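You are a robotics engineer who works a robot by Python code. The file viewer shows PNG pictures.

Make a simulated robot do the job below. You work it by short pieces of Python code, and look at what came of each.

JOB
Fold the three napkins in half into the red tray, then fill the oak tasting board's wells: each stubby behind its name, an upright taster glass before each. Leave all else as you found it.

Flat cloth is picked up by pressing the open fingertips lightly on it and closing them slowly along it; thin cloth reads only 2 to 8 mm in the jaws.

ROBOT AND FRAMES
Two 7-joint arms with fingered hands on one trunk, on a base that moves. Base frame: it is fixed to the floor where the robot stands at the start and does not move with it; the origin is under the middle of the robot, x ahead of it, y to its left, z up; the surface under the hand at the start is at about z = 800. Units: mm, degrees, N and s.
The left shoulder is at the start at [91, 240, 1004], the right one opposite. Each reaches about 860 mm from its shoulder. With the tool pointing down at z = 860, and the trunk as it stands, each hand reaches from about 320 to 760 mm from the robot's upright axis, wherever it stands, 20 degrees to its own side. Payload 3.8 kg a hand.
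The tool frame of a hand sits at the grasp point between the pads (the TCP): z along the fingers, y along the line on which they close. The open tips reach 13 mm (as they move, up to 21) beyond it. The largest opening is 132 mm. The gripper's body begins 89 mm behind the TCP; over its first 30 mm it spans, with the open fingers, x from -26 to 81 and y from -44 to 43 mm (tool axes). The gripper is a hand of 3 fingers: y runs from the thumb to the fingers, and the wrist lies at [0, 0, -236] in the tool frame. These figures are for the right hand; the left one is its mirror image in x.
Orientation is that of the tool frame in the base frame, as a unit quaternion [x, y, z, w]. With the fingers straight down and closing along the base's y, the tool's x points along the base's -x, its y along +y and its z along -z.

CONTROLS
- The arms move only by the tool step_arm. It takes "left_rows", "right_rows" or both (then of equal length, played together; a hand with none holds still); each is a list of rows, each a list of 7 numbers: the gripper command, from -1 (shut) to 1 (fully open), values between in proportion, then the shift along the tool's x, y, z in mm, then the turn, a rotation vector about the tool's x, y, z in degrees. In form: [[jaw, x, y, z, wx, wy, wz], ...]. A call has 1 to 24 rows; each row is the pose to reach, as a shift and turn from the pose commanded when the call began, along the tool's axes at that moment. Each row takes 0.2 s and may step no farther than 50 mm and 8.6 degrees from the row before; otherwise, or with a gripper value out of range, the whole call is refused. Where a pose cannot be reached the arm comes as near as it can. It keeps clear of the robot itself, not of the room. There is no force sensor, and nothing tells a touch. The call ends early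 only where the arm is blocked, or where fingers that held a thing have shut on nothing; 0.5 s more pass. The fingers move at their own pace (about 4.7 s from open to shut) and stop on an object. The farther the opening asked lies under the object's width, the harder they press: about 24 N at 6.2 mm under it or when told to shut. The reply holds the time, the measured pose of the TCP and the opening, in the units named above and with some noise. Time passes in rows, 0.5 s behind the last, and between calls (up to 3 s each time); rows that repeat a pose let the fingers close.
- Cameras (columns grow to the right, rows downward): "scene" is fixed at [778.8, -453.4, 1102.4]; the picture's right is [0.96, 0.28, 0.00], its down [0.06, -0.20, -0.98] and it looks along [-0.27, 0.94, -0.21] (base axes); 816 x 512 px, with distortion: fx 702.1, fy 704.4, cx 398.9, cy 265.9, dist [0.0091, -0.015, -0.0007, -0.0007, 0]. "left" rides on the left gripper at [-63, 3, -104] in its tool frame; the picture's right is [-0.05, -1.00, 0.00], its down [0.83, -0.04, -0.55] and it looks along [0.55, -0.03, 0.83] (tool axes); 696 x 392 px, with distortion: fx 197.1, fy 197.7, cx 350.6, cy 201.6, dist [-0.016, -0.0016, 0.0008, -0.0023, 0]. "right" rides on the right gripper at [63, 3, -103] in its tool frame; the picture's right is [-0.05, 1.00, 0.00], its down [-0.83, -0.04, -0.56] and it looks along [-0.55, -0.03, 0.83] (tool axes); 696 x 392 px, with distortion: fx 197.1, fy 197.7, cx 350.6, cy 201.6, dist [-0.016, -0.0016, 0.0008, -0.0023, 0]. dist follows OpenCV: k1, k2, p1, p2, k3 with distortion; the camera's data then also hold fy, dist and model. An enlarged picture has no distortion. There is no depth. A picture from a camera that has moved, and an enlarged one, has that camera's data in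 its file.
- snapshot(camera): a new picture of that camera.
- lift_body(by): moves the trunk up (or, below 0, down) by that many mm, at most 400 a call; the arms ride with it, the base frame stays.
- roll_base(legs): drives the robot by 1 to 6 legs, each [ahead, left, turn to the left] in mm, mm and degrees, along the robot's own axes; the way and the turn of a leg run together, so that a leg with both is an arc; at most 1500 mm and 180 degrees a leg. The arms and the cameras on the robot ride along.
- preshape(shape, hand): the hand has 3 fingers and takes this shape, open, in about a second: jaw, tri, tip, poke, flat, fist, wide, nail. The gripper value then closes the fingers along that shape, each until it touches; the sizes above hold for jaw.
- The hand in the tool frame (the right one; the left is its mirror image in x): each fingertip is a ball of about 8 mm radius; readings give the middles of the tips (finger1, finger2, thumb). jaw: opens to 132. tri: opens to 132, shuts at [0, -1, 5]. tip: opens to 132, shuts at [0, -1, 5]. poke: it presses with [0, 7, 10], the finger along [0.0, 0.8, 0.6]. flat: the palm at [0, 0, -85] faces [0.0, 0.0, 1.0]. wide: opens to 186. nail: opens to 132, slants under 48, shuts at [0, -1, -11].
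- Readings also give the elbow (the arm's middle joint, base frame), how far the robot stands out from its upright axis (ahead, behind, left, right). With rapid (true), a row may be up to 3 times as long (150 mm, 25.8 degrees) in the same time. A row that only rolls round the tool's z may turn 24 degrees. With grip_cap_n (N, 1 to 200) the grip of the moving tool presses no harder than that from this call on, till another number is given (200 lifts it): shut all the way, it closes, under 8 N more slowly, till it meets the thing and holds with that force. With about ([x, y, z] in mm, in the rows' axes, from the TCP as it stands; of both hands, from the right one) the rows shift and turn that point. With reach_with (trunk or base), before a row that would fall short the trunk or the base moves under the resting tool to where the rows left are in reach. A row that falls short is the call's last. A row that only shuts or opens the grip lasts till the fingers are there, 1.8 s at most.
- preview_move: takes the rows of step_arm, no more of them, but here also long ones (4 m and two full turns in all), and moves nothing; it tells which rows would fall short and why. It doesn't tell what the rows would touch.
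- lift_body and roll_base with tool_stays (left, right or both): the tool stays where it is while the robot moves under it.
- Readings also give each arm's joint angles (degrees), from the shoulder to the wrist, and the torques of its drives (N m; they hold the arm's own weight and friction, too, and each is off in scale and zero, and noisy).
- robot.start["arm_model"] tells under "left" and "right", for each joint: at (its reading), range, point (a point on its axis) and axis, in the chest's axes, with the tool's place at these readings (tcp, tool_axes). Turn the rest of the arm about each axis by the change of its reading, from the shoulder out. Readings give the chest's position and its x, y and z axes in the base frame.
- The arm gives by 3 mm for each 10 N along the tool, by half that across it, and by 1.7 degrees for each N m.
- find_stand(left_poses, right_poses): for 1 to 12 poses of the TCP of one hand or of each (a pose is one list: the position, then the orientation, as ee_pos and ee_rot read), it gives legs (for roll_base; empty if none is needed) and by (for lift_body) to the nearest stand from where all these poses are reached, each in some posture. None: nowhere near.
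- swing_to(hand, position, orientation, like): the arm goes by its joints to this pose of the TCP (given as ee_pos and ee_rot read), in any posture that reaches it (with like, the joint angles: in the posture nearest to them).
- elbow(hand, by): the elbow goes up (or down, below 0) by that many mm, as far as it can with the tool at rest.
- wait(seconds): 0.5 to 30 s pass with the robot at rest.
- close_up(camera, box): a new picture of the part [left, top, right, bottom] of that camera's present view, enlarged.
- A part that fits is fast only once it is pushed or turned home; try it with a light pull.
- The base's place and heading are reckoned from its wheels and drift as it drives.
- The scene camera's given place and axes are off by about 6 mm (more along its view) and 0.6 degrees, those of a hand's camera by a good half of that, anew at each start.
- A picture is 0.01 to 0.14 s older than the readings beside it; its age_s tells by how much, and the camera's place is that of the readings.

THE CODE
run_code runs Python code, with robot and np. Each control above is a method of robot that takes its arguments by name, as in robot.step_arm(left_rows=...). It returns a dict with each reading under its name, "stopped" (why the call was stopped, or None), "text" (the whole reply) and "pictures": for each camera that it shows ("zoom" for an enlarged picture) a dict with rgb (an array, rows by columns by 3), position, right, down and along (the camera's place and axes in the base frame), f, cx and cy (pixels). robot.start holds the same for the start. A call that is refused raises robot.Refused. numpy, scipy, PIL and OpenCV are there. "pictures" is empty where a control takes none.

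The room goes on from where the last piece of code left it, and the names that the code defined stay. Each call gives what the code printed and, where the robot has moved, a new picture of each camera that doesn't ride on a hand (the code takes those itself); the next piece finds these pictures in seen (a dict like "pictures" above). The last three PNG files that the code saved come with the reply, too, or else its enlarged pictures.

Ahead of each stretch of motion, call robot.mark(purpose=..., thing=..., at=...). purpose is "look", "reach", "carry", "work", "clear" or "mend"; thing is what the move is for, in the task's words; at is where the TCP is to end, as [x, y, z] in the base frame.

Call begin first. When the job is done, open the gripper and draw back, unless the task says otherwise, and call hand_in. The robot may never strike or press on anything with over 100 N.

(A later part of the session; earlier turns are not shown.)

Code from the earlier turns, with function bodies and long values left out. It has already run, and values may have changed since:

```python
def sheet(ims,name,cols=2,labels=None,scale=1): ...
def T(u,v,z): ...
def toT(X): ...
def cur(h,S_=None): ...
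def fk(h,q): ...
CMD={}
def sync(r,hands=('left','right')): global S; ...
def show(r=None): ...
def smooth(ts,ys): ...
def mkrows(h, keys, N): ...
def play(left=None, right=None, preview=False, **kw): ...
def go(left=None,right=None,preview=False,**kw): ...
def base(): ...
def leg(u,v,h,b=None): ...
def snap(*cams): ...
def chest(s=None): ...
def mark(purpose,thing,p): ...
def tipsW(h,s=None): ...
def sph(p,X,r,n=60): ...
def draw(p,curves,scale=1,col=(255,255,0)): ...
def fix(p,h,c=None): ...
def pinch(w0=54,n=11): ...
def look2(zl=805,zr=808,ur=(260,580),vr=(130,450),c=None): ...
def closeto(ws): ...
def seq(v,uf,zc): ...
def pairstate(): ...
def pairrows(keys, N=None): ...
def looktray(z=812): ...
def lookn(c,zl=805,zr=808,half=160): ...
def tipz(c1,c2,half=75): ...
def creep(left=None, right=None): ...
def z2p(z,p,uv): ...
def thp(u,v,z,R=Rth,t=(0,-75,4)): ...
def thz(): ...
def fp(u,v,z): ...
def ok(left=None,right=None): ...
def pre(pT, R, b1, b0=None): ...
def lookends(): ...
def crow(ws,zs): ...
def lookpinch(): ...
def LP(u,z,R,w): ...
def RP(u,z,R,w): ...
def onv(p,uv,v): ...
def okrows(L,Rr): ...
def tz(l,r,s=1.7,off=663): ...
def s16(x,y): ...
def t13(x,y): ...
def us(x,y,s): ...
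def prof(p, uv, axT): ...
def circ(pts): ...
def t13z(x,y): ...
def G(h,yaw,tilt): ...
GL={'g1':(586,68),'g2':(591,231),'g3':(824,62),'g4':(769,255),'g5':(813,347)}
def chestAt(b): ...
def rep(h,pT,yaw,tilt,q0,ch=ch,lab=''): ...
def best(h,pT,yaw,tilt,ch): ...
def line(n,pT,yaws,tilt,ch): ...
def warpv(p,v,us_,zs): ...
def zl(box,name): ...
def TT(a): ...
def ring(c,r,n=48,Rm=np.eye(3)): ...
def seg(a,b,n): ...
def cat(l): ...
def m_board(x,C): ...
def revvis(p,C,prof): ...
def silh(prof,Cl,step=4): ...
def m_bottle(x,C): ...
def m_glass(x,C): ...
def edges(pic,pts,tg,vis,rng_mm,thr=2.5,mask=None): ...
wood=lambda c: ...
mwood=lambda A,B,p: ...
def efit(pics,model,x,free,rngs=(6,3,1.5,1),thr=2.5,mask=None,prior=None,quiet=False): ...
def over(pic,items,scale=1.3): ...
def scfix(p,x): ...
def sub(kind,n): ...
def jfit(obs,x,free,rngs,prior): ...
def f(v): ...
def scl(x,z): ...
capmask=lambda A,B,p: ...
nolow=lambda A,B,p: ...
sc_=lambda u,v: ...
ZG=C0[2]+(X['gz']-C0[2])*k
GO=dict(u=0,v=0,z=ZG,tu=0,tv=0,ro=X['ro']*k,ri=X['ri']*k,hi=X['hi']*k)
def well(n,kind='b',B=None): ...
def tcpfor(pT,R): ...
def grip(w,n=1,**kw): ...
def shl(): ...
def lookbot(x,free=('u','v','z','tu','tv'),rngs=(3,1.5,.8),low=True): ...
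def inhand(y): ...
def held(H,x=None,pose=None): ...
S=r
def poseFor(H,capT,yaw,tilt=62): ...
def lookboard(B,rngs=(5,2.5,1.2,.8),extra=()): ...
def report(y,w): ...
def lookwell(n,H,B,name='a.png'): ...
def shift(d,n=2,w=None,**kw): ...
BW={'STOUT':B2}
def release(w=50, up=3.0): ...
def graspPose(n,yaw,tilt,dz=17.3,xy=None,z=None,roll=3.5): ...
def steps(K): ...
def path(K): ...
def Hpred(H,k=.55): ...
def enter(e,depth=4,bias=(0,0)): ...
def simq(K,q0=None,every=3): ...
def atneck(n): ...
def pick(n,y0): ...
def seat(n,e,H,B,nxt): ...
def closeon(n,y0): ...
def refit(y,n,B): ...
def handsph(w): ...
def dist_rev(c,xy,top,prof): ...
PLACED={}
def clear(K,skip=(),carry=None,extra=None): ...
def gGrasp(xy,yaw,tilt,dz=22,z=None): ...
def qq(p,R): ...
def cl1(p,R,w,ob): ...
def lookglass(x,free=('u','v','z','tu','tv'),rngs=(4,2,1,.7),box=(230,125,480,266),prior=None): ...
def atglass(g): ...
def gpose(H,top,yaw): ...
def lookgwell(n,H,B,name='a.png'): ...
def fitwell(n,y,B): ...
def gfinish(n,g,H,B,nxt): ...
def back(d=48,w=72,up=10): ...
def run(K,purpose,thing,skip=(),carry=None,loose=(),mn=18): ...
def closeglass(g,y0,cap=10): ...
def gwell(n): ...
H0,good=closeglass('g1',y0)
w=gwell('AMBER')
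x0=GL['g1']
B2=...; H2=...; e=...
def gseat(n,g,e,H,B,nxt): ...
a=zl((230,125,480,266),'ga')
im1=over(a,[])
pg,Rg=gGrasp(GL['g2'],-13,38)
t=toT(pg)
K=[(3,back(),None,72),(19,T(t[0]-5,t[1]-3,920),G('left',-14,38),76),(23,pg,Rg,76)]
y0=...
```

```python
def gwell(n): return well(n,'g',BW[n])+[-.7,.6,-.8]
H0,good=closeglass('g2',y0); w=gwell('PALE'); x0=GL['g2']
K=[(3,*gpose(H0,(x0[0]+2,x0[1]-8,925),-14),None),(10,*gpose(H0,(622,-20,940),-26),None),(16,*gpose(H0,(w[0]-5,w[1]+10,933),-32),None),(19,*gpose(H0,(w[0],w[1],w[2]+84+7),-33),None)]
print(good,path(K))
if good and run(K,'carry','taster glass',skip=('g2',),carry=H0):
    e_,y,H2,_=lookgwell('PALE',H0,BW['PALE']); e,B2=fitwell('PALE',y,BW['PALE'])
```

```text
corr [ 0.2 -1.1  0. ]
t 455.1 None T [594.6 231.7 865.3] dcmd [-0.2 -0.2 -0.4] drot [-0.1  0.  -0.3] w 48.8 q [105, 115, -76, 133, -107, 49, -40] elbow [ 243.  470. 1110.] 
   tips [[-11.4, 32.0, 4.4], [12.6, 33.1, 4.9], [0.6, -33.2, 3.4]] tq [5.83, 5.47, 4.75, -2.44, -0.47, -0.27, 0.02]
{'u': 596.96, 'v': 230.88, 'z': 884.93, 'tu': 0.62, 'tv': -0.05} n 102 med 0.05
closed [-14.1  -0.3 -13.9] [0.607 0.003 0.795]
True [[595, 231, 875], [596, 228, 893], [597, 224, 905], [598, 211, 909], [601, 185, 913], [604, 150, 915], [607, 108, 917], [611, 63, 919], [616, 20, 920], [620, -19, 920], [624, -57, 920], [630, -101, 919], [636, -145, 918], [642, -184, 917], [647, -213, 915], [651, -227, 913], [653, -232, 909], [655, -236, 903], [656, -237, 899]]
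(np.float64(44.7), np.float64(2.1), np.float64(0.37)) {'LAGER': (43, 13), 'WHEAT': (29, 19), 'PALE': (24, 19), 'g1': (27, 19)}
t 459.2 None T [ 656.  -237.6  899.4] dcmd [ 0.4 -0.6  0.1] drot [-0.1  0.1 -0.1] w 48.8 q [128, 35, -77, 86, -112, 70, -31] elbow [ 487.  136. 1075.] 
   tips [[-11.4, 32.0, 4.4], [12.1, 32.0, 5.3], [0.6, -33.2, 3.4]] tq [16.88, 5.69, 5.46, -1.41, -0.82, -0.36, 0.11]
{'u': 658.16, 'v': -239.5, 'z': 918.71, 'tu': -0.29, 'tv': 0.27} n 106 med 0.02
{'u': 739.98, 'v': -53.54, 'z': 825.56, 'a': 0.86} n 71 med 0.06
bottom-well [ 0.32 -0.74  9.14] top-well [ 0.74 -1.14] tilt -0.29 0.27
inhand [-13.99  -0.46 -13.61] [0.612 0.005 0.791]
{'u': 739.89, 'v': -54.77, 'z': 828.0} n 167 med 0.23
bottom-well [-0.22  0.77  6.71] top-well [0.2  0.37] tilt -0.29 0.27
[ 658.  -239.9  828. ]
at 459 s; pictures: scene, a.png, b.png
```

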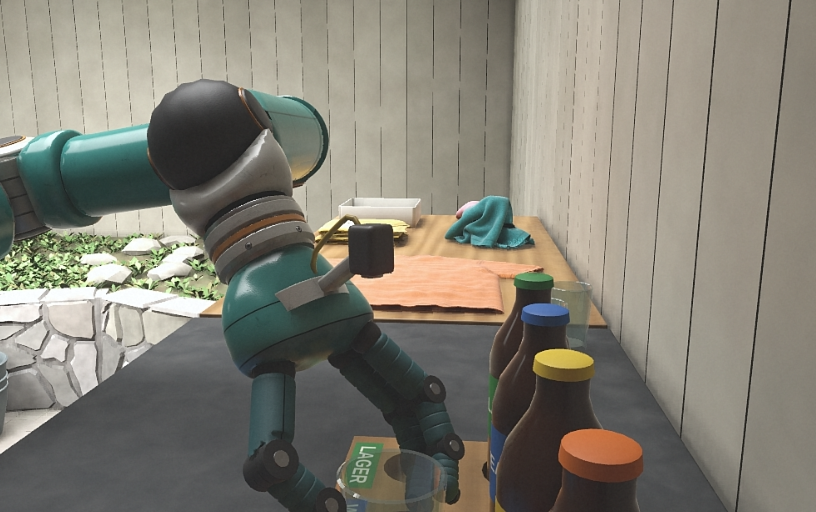

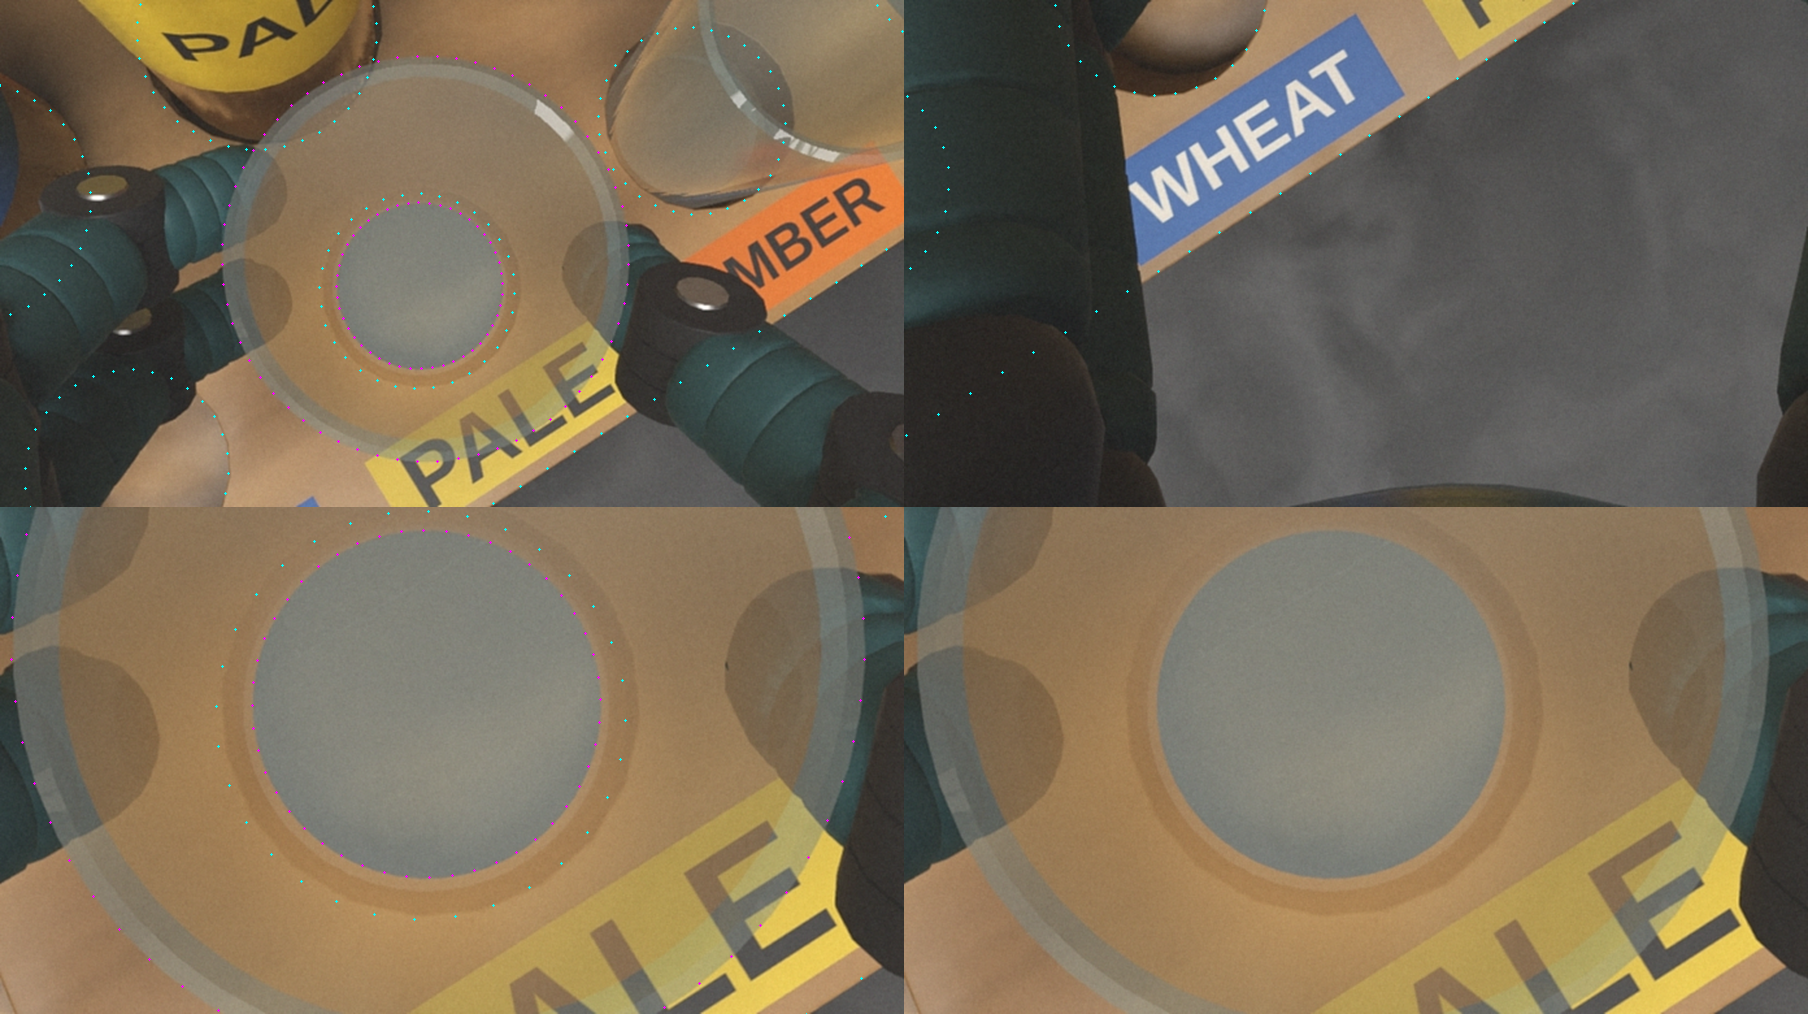

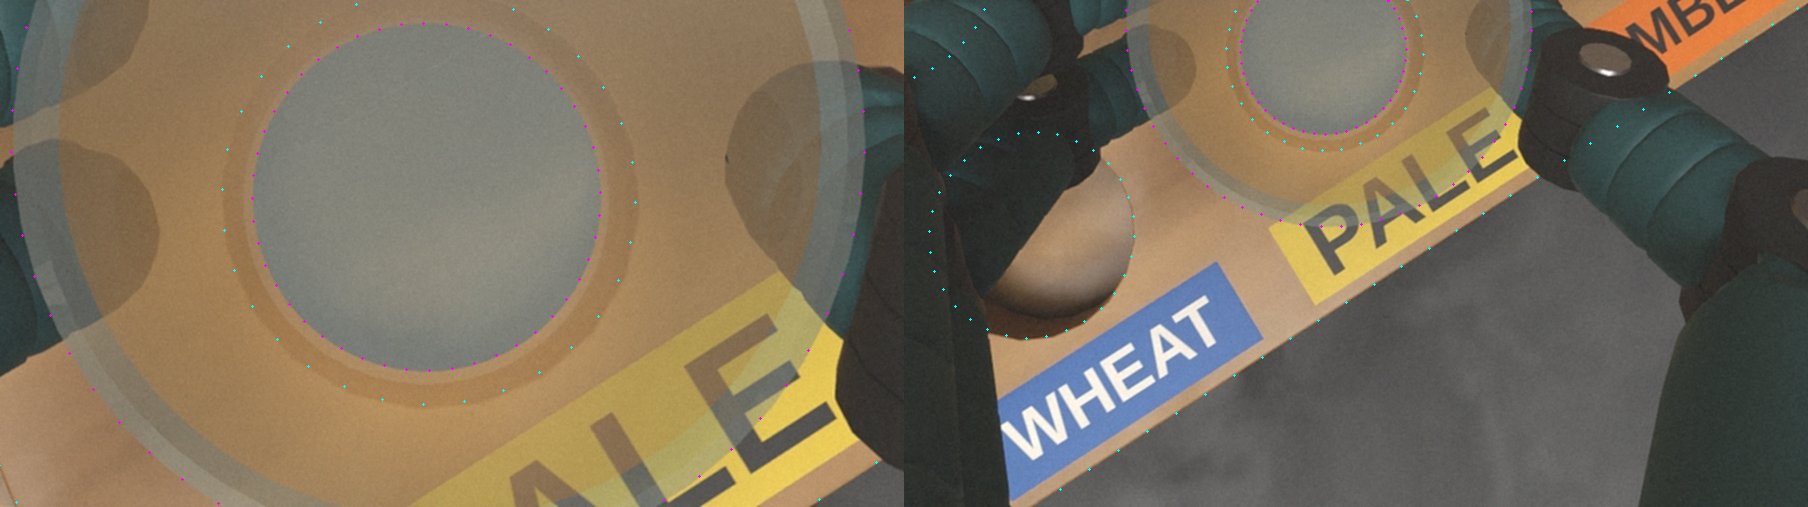

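```python
def gseat(n,g,e,H,B,nxt):
    p=CMD['left'][0]; off=toT(cur('left')[0]-p); d=-e[:2]+off[:2]*.3
    K=[(2,p+T(d[0],d[1],-max(0,e[2]-2)),None,None),(6,p+T(d[0],d[1],-e[2]-15.8),None,None)]
    if np.hypot(*d)<1: K=[(5,*K[1][1:])]
    mark('carry','taster glass',K[-1][1]); go(left=K); shl()
    y,a=lookglass(held(H,GO)); hgt=y['z']-B['z']; print('rim over board',round(hgt,1))
    if hgt<70.5:
        mark('clear','taster glass',nxt); grip(71,1); shl(); PLACED[g]=n
        y,a=lookglass(y); report(dict(y,h=84),well(n,'g',B))
    sheet([over(a,[(m_glass,y),(m_board,B)])],'a.png',1,scale=1.2)
gseat('PALE','g2',e,H2,B2,T(630,-222,925))
```

```text
t 460.7 None T [ 656.  -239.   877.4] dcmd [ 0.1 -1.   0.6] drot [-0.1  0.1  0. ] w 48.8 q [126, 34, -78, 86, -114, 68, -30] elbow [ 489.  135. 1063.] 
   tips [[-11.4, 32.0, 4.4], [12.1, 32.0, 5.3], [0.6, -33.2, 3.4]] tq [16.36, 4.59, 5.19, -0.71, -0.74, -0.26, 0.05]
{'u': 658.0, 'v': -240.73, 'z': 896.61, 'tu': -0.17, 'tv': 0.19} n 109 med 0.03
rim over board 68.6
t 461.9 None T [ 655.7 -238.9  877.1] dcmd [-0.2 -0.9  0.3] drot [-0.1  0.1 -0.1] w 69.5 q [126, 34, -78, 86, -114, 68, -30] elbow [ 489.  135. 1063.] 
   tips [[-11.9, 43.6, 4.3], [12.2, 42.5, 4.9], [-0.4, -43.2, 3.8]] tq [16.33, 5.88, 5.22, -1.09, -0.63, -0.19, -0.02]
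{'u': 657.73, 'v': -240.99, 'z': 896.48, 'tu': 0.3, 'tv': 0.36} n 110 med 0.03
bottom-well [  0.22  -0.59 -15.52] top-well [-0.23 -1.12] tilt 0.3 0.36
at 462 s; pictures: scene, a.png
```

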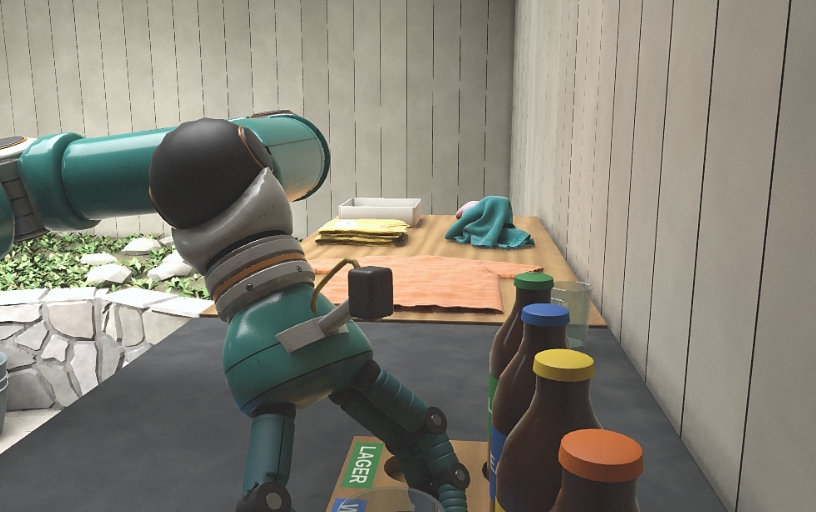

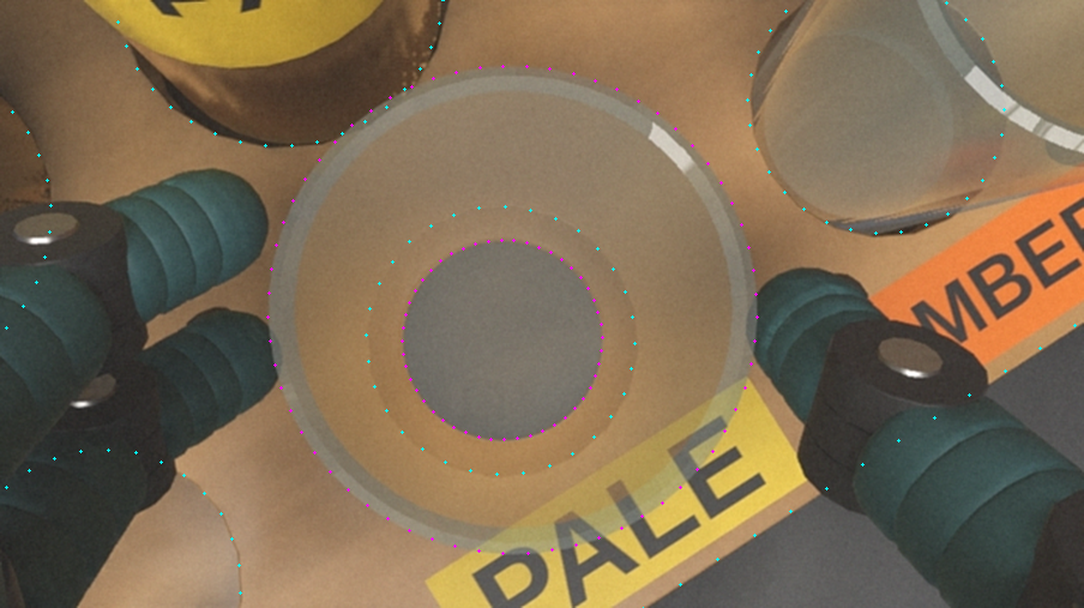

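```python
pg,Rg=gGrasp(GL['g4'],8,42); t=toT(pg)
K=[(3,back(),None,72),(9,T(634,-20,925),G('left',-18,40),None),(19,T(t[0]-16,t[1]-4,916),G('left',7,42),76),(23,pg,Rg,76)]
simq(K,every=6)
if run(K,'reach','taster glass',loose=('g4','g2')): y0=atglass('g4')
```

```text
6 [632, -138, 925] [128, 52, -75, 107, -112, 76, -22] e 0.0 elbow [480, 228, 1094]
12 [658, 83, 924] [121, 83, -74, 123, -113, 74, -20] e 0.0 elbow [397, 386, 1095]
18 [750, 248, 918] [116, 92, -77, 103, -113, 65, -31] e 0.0 elbow [361, 420, 1089]
(np.float64(41.8), np.float64(3.3), np.float64(0.41)) {'LAGER': (39, 7), 'WHEAT': (22, 1), 'PALE': (24, 1), 'g4': (8, 21), 'g5': (26, 23), 'g1': (24, 1), 'g2': (4, 2)}
t 467.0 None T [773.8 257.8 864.9] dcmd [ 0.  -0.4 -0.6] drot [0.1 0.2 0.1] w 74.5 q [111, 88, -80, 98, -117, 59, -28] elbow [ 378.  411. 1072.] 
   tips [[-11.7, 44.8, 5.0], [11.7, 46.7, 5.5], [-0.3, -46.1, 3.6]] tq [11.59, 6.93, 5.14, -0.97, -0.53, -0.16, -0.05]
{'u': 775.31, 'v': 257.91, 'z': 884.42} n 112 med 0.17
{'u': 775.44, 'v': 257.41, 'z': 884.94, 'tu': -0.13, 'tv': 0.45} n 112 med 0.03
inhand [-14.5  -0.5 -13.9] wanted [-14.7  -0.3 -11.8]
at 467 s; pictures: scene, a.png
```

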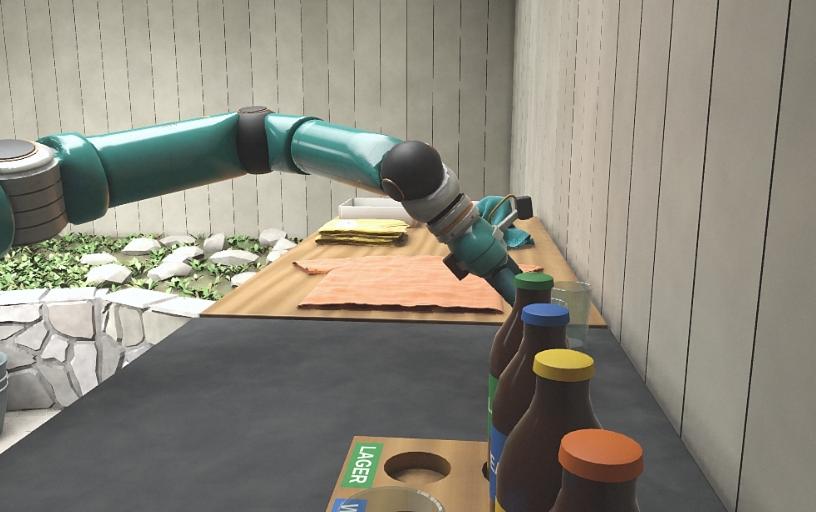

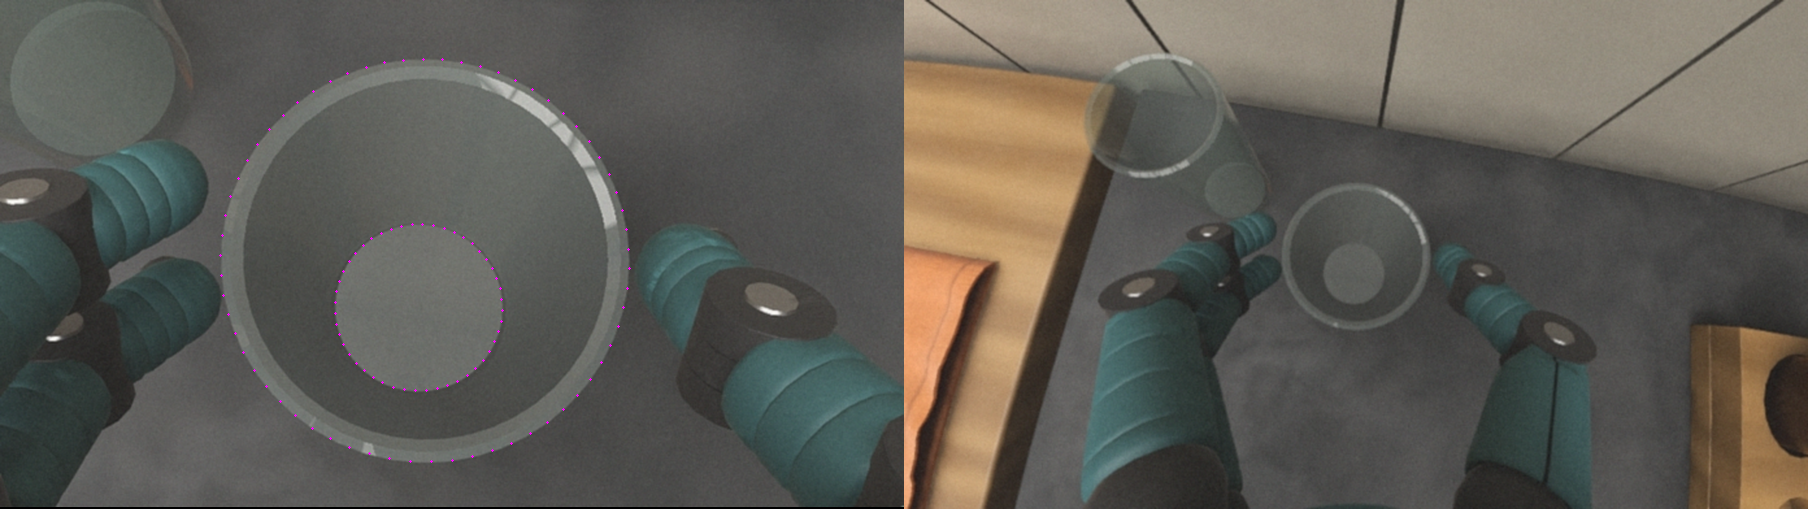

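```python
z5=zl([120,25,320,175],'g5v'); x5=efit([z5],m_glass,dict(GO,u=GL['g5'][0],v=GL['g5'][1]),['u','v','z'],(4,2,1,.8),thr=2); GL['g5']=(x5['u'],x5['v'])
H0,good=closeglass('g4',y0); w=gwell('WHEAT'); x0=GL['g4']
K=[(3,*gpose(H0,(x0[0]-8,x0[1]-8,922),7),None),(11,*gpose(H0,(645,-5,940),-22),None),(16,*gpose(H0,(w[0]-6,w[1]+10,932),-31),None),(19,*gpose(H0,(w[0],w[1],w[2]+84+7),-32),None)]
print(good,path(K))
if good and run(K,'carry','taster glass',skip=('g4',),carry=H0):
    e_,y,H2,_=lookgwell('WHEAT',H0,BW['WHEAT']); e,B2=fitwell('WHEAT',y,BW['WHEAT'])
```

```text
{'u': 819.41, 'v': 352.38, 'z': 885.17} n 109 med 0.17
corr [-1.5 -0.4  0. ]
t 468.3 None T [772.6 258.  864.9] dcmd [ 0.3  0.2 -0.6] drot [0.1 0.3 0.1] w 49.2 q [111, 88, -80, 98, -118, 59, -28] elbow [ 377.  411. 1072.] 
   tips [[-12.2, 32.1, 5.1], [12.2, 32.9, 4.7], [-0.3, -33.0, 3.5]] tq [12.05, 5.95, 5.44, -1.41, -0.65, -0.23, -0.03]
{'u': 774.98, 'v': 258.37, 'z': 885.0, 'tu': 0.47, 'tv': 0.45} n 101 med 0.05
closed [-15.2   0.1 -13.4] [0.659 0.004 0.752]
True [[771, 257, 874], [769, 254, 891], [766, 250, 902], [759, 239, 906], [743, 216, 910], [723, 184, 913], [701, 147, 915], [679, 107, 917], [661, 66, 919], [648, 28, 920], [643, -4, 920], [643, -35, 919], [644, -68, 918], [645, -99, 917], [646, -123, 914], [648, -135, 912], [650, -140, 907], [652, -144, 901], [654, -145, 898]]
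(np.float64(46.0), np.float64(4.8), np.float64(0.35)) {'LAGER': (29, 14), 'WHEAT': (24, 19), 'g5': (29, 1), 'g2': (26, 19)}
t 472.6 None T [ 653.1 -145.4  897.9] dcmd [-0.6 -0.  -0.5] drot [0.  0.3 0.1] w 49.0 q [124, 52, -77, 105, -117, 68, -26] elbow [ 482.  234. 1076.] 
   tips [[-12.2, 32.1, 5.1], [12.2, 32.9, 4.7], [-0.3, -33.0, 3.5]] tq [16.11, 5.51, 5.5, -2.26, -0.79, -0.3, -0.03]
{'u': 655.44, 'v': -146.47, 'z': 918.0, 'tu': 0.94, 'tv': -0.72} n 102 med 0.04
{'u': 740.17, 'v': -53.93, 'z': 826.11, 'a': 0.89} n 69 med 0.06
bottom-well [ 0.54 -0.5   7.89] top-well [-0.83  0.55] tilt 0.94 -0.72
inhand [-15.12   0.18 -13.49] [0.64  0.003 0.768]
{'u': 740.22, 'v': -54.48, 'z': 827.98} n 168 med 0.23
bottom-well [0.22 0.3  6.02] top-well [-1.15  1.35] tilt 0.94 -0.72
[ 656.6 -147.8  828. ]
at 473 s; pictures: scene, a.png, b.png
```

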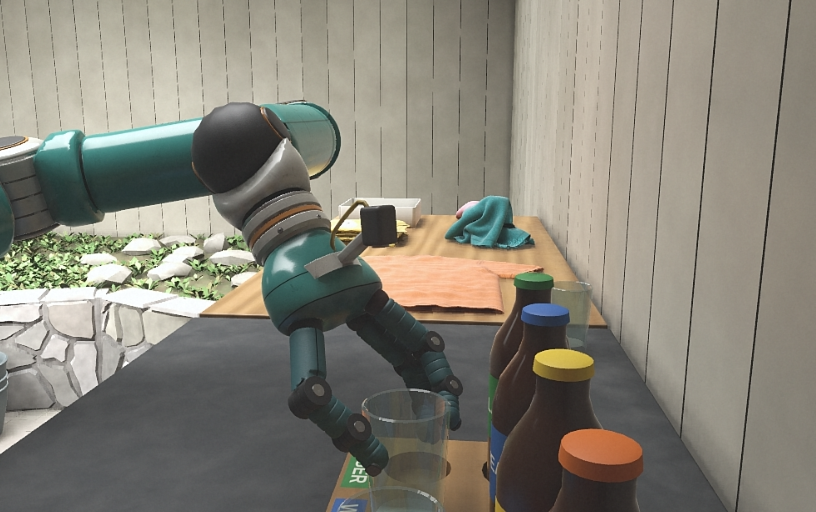

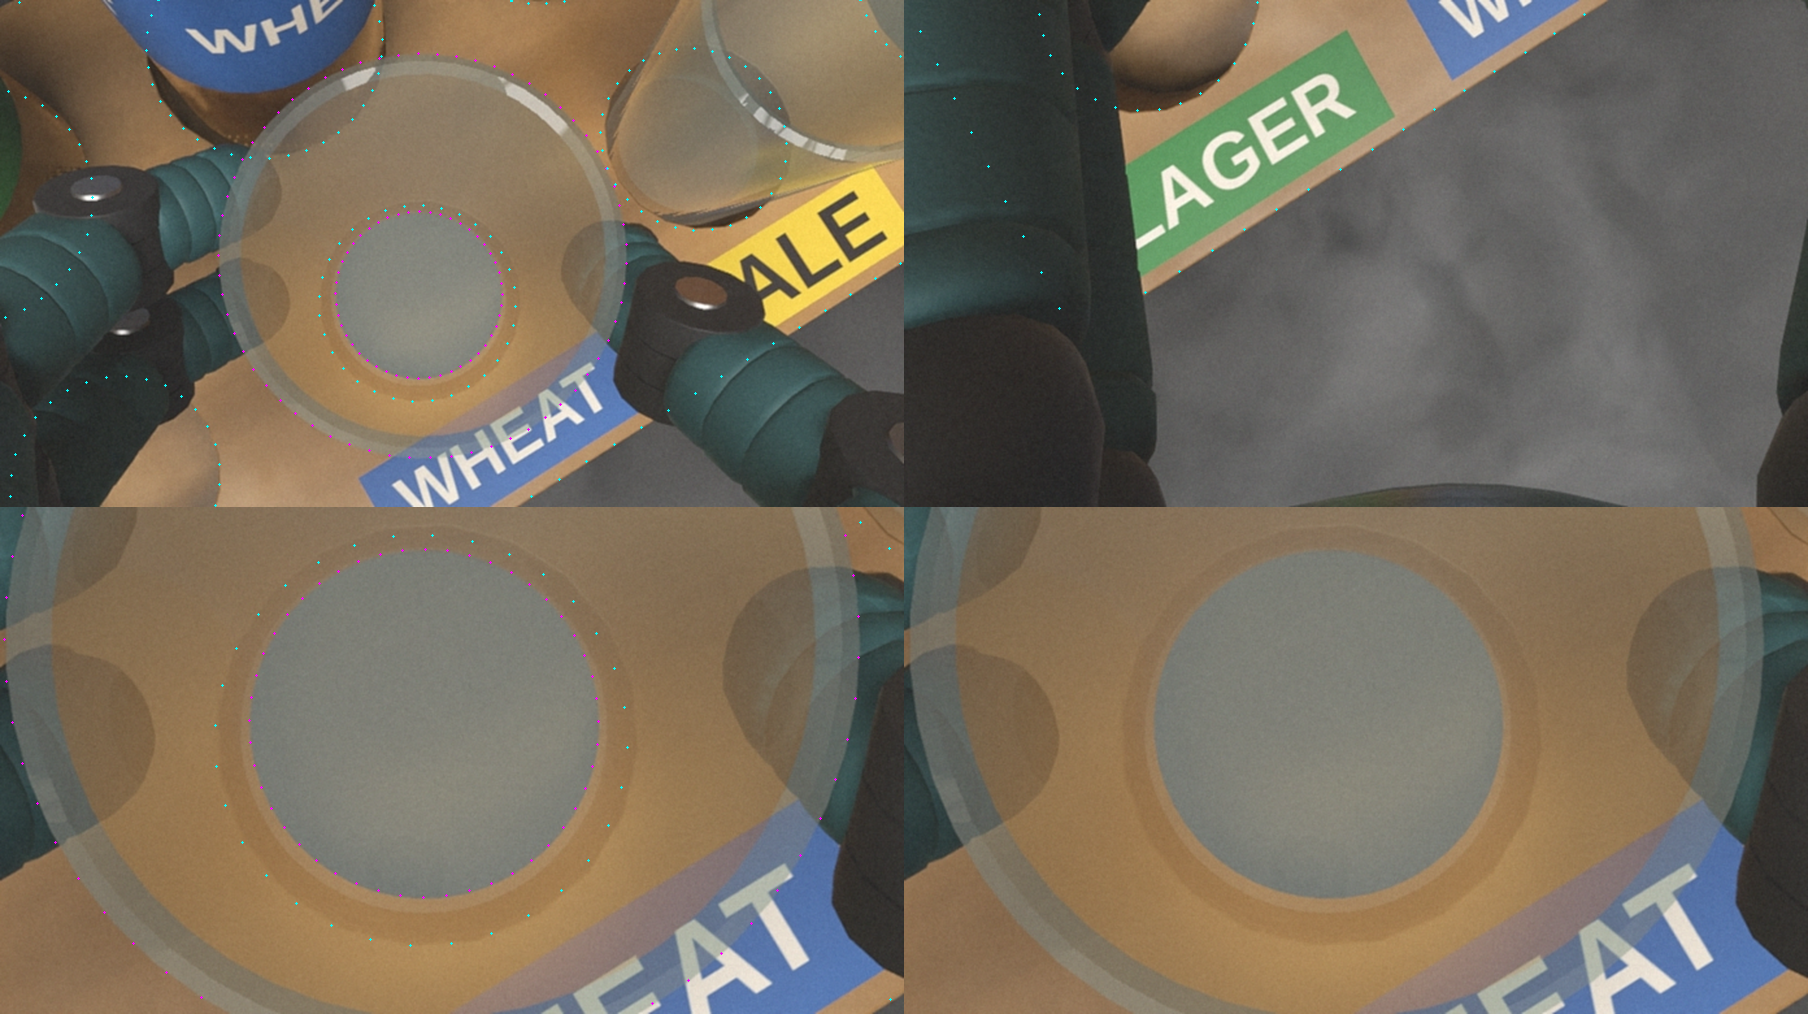

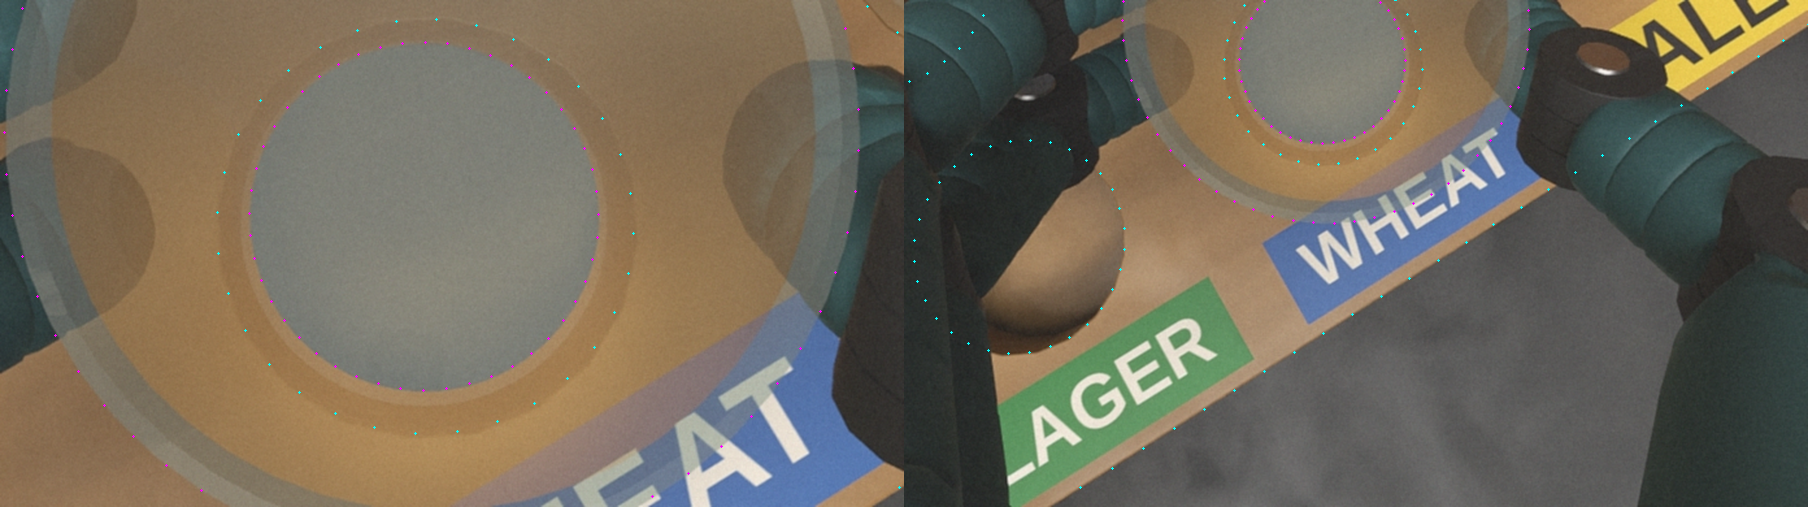

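```python
gseat('WHEAT','g4',e+[0,0,.3],H2,B2,T(628,-130,925))
```

```text
t 473.9 None T [ 653.5 -146.   876.8] dcmd [ 0.2 -0.4  0.5] drot [0.  0.2 0.1] w 49.0 q [122, 51, -78, 106, -120, 67, -25] elbow [ 484.  234. 1063.] 
   tips [[-12.2, 32.1, 5.1], [12.2, 32.9, 4.7], [-0.3, -33.0, 3.5]] tq [14.87, 4.13, 5.29, -0.8, -0.59, -0.14, 0.09]
{'u': 655.67, 'v': -147.35, 'z': 896.71, 'tu': 0.65, 'tv': -0.48} n 101 med 0.03
rim over board 68.7
t 475.0 None T [ 653.2 -145.7  876.4] dcmd [-0.1 -0.   0.1] drot [0.  0.3 0.1] w 70.0 q [122, 51, -78, 106, -120, 67, -25] elbow [ 484.  234. 1063.] 
   tips [[-12.3, 42.6, 5.4], [12.1, 42.4, 5.3], [0.1, -43.6, 4.0]] tq [14.97, 5.34, 5.02, -1.25, -0.69, -0.26, 0.03]
{'u': 655.58, 'v': -147.99, 'z': 896.35, 'tu': 0.29, 'tv': 0.38} n 105 med 0.04
bottom-well [ -0.59   0.39 -15.63] top-well [-1.01 -0.16] tilt 0.29 0.38
at 475 s; pictures: scene, a.png
```

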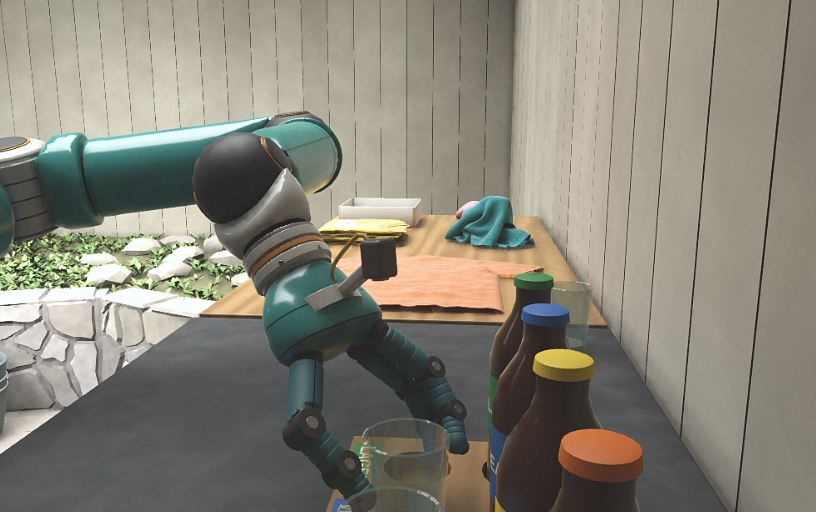

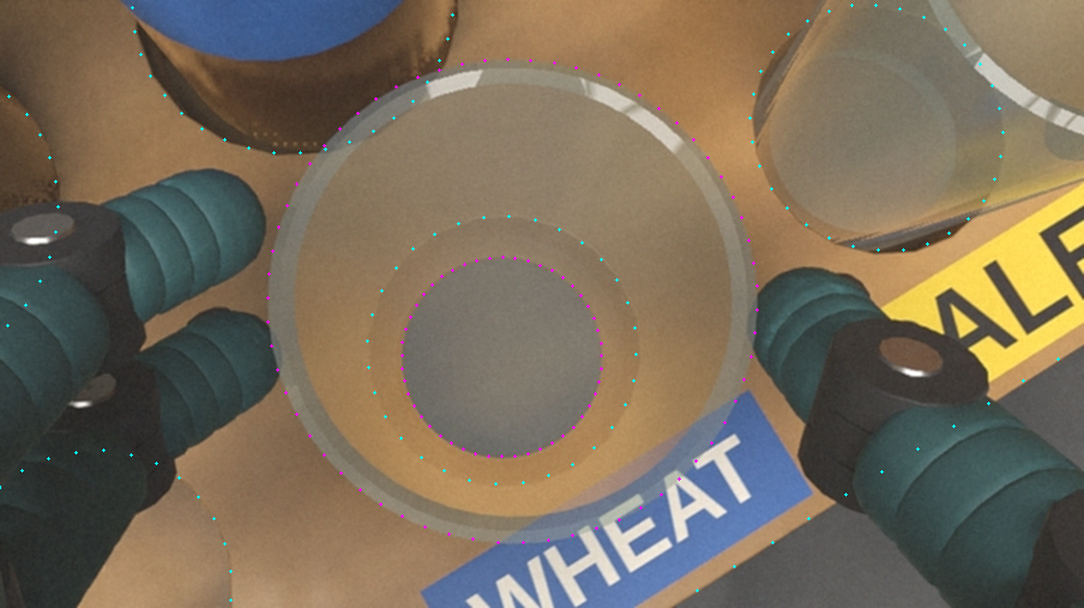

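```python
pg,Rg=gGrasp(GL['g5'],8,43); t=toT(pg)
K=[(3,back(),None,72),(8,T(638,15,925),G('left',-20,42),None),(19,T(t[0]-18,t[1]-5,916),G('left',7,43),76),(23,pg,Rg,76)]
simq(K,every=6)
if run(K,'reach','taster glass',loose=('g4','g5')): y0=atglass('g5')
```

```text
6 [631, -52, 925] [124, 67, -74, 120, -114, 72, -22] e 0.0 elbow [450, 313, 1093]
12 [686, 160, 924] [117, 94, -75, 119, -111, 64, -30] e 0.0 elbow [351, 425, 1096]
18 [790, 340, 918] [113, 94, -78, 87, -105, 55, -49] e 0.0 elbow [350, 428, 1086]
(np.float64(43.3), np.float64(3.2), np.float64(0.39)) {'LAGER': (26, 1), 'WHEAT': (26, 1), 'g5': (8, 22), 'g2': (24, 1), 'g4': (3, 2)}
t 479.9 None T [816.8 351.8 865.3] dcmd [ 0.5 -0.4 -0.1] drot [-0.   0.2 -0.3] w 75.2 q [107, 89, -78, 80, -107, 49, -48] elbow [ 373.  417. 1064.] 
   tips [[-12.5, 44.9, 5.7], [13.2, 45.9, 4.7], [-0.4, -47.3, 4.6]] tq [11.77, 8.3, 4.93, -1.62, -0.52, -0.43, 0.03]
{'u': 818.77, 'v': 351.59, 'z': 884.02} n 107 med 0.2
{'u': 818.85, 'v': 351.0, 'z': 885.1, 'tu': -0.11, 'tv': 0.5} n 112 med 0.03
inhand [-14.9  -1.1 -13.2] wanted [-15.   -0.3 -11.6]
at 480 s; pictures: scene, a.png
```

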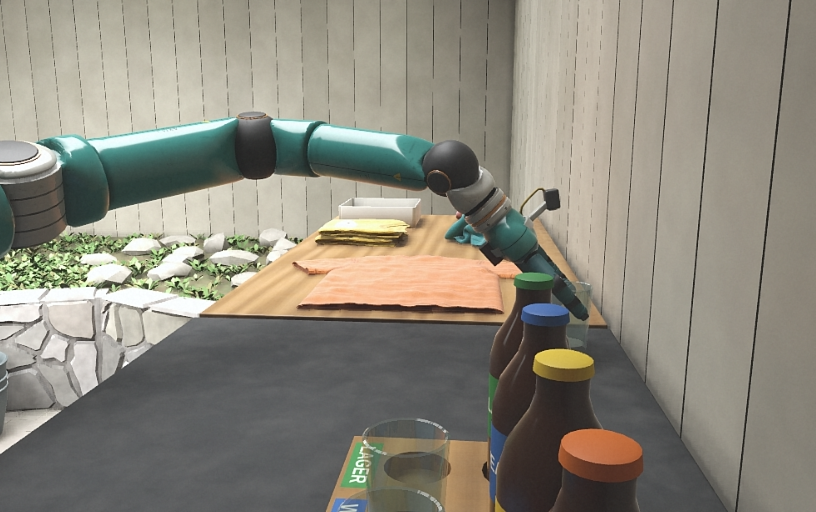

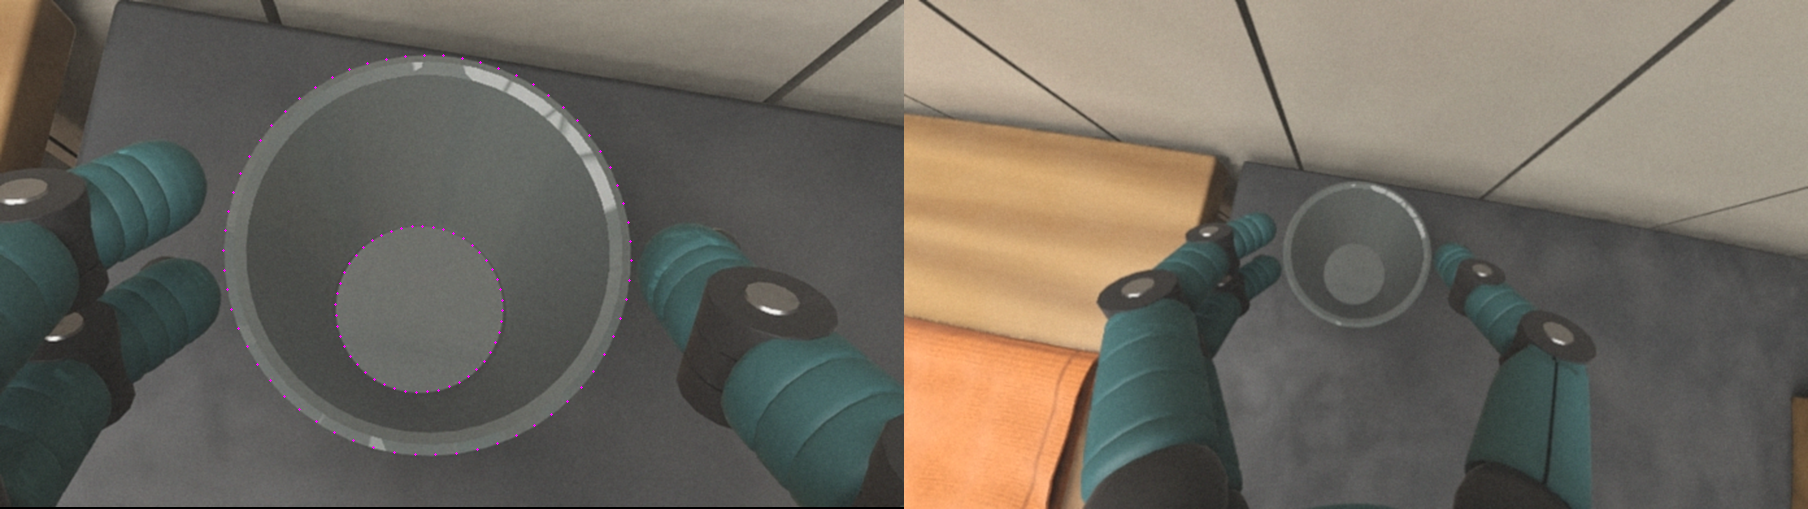

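```python
H0,good=closeglass('g5',y0); w=gwell('LAGER'); x0=GL['g5']
K=[(3,*gpose(H0,(x0[0]-8,x0[1]-8,920),7),None),(12,*gpose(H0,(662,40,940),-24),None),(16,*gpose(H0,(w[0]-2,w[1]+10,931),-30),None),(19,*gpose(H0,(w[0],w[1],w[2]+84+7),-31),None)]
print(good,path(K))
if good and run(K,'carry','taster glass',skip=('g5',),carry=H0):
    e_,y,H2,_=lookgwell('LAGER',H0,BW['LAGER']); e,B2=fitwell('LAGER',y,BW['LAGER'])
```

```text
corr [-1.1 -0.9  0. ]
t 481.3 None T [815.8 351.4 865. ] dcmd [ 0.6  0.1 -0.4] drot [-0.   0.3  0.2] w 49.5 q [107, 89, -78, 80, -107, 49, -47] elbow [ 372.  417. 1064.] 
   tips [[-11.5, 33.4, 5.3], [12.0, 34.0, 5.3], [-0.2, -32.9, 3.0]] tq [11.67, 7.67, 5.52, -1.83, -0.47, -0.52, -0.03]
{'u': 817.82, 'v': 351.66, 'z': 885.45, 'tu': 0.64, 'tv': 0.33} n 101 med 0.04
closed [-15.4   0.  -13.6] [0.67  0.003 0.742]
True [[814, 350, 873], [812, 348, 889], [809, 344, 900], [802, 333, 904], [788, 310, 907], [769, 277, 910], [747, 238, 913], [724, 194, 915], [701, 150, 917], [682, 108, 918], [668, 71, 919], [660, 41, 920], [656, 15, 919], [653, -11, 917], [651, -32, 914], [651, -44, 911], [651, -49, 906], [652, -52, 900], [653, -54, 898]]
(np.float64(49.4), np.float64(4.5), np.float64(0.35)) {'LAGER': (25, 19), 'g4': (25, 19)}
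t 485.4 None T [652.9 -53.8 897.1] dcmd [ 0.3 -0.3 -0.4] drot [-0.1  0.1  0.2] w 49.0 q [120, 68, -76, 116, -116, 64, -29] elbow [ 451.  319. 1076.] 
   tips [[-12.0, 32.6, 5.2], [12.0, 34.0, 5.3], [-0.1, -33.7, 3.7]] tq [13.6, 4.69, 5.7, -1.7, -0.85, -0.4, 0.07]
{'u': 654.96, 'v': -54.71, 'z': 917.21, 'tu': 0.86, 'tv': -0.71} n 97 med 0.05
{'u': 740.63, 'v': -54.64, 'z': 827.76, 'a': 0.87} n 40 med 0.03
bottom-well [0.92 0.19 5.45] top-well [-0.33  1.23] tilt 0.86 -0.71
inhand [-15.13   0.23 -13.44] [0.655 0.001 0.756]
{'u': 740.36, 'v': -54.27, 'z': 827.8} n 133 med 0.14
bottom-well [1.18 0.1  5.41] top-well [-0.07  1.14] tilt 0.86 -0.71
[655.  -55.9 827.8]
at 485 s; pictures: scene, a.png, b.png
```

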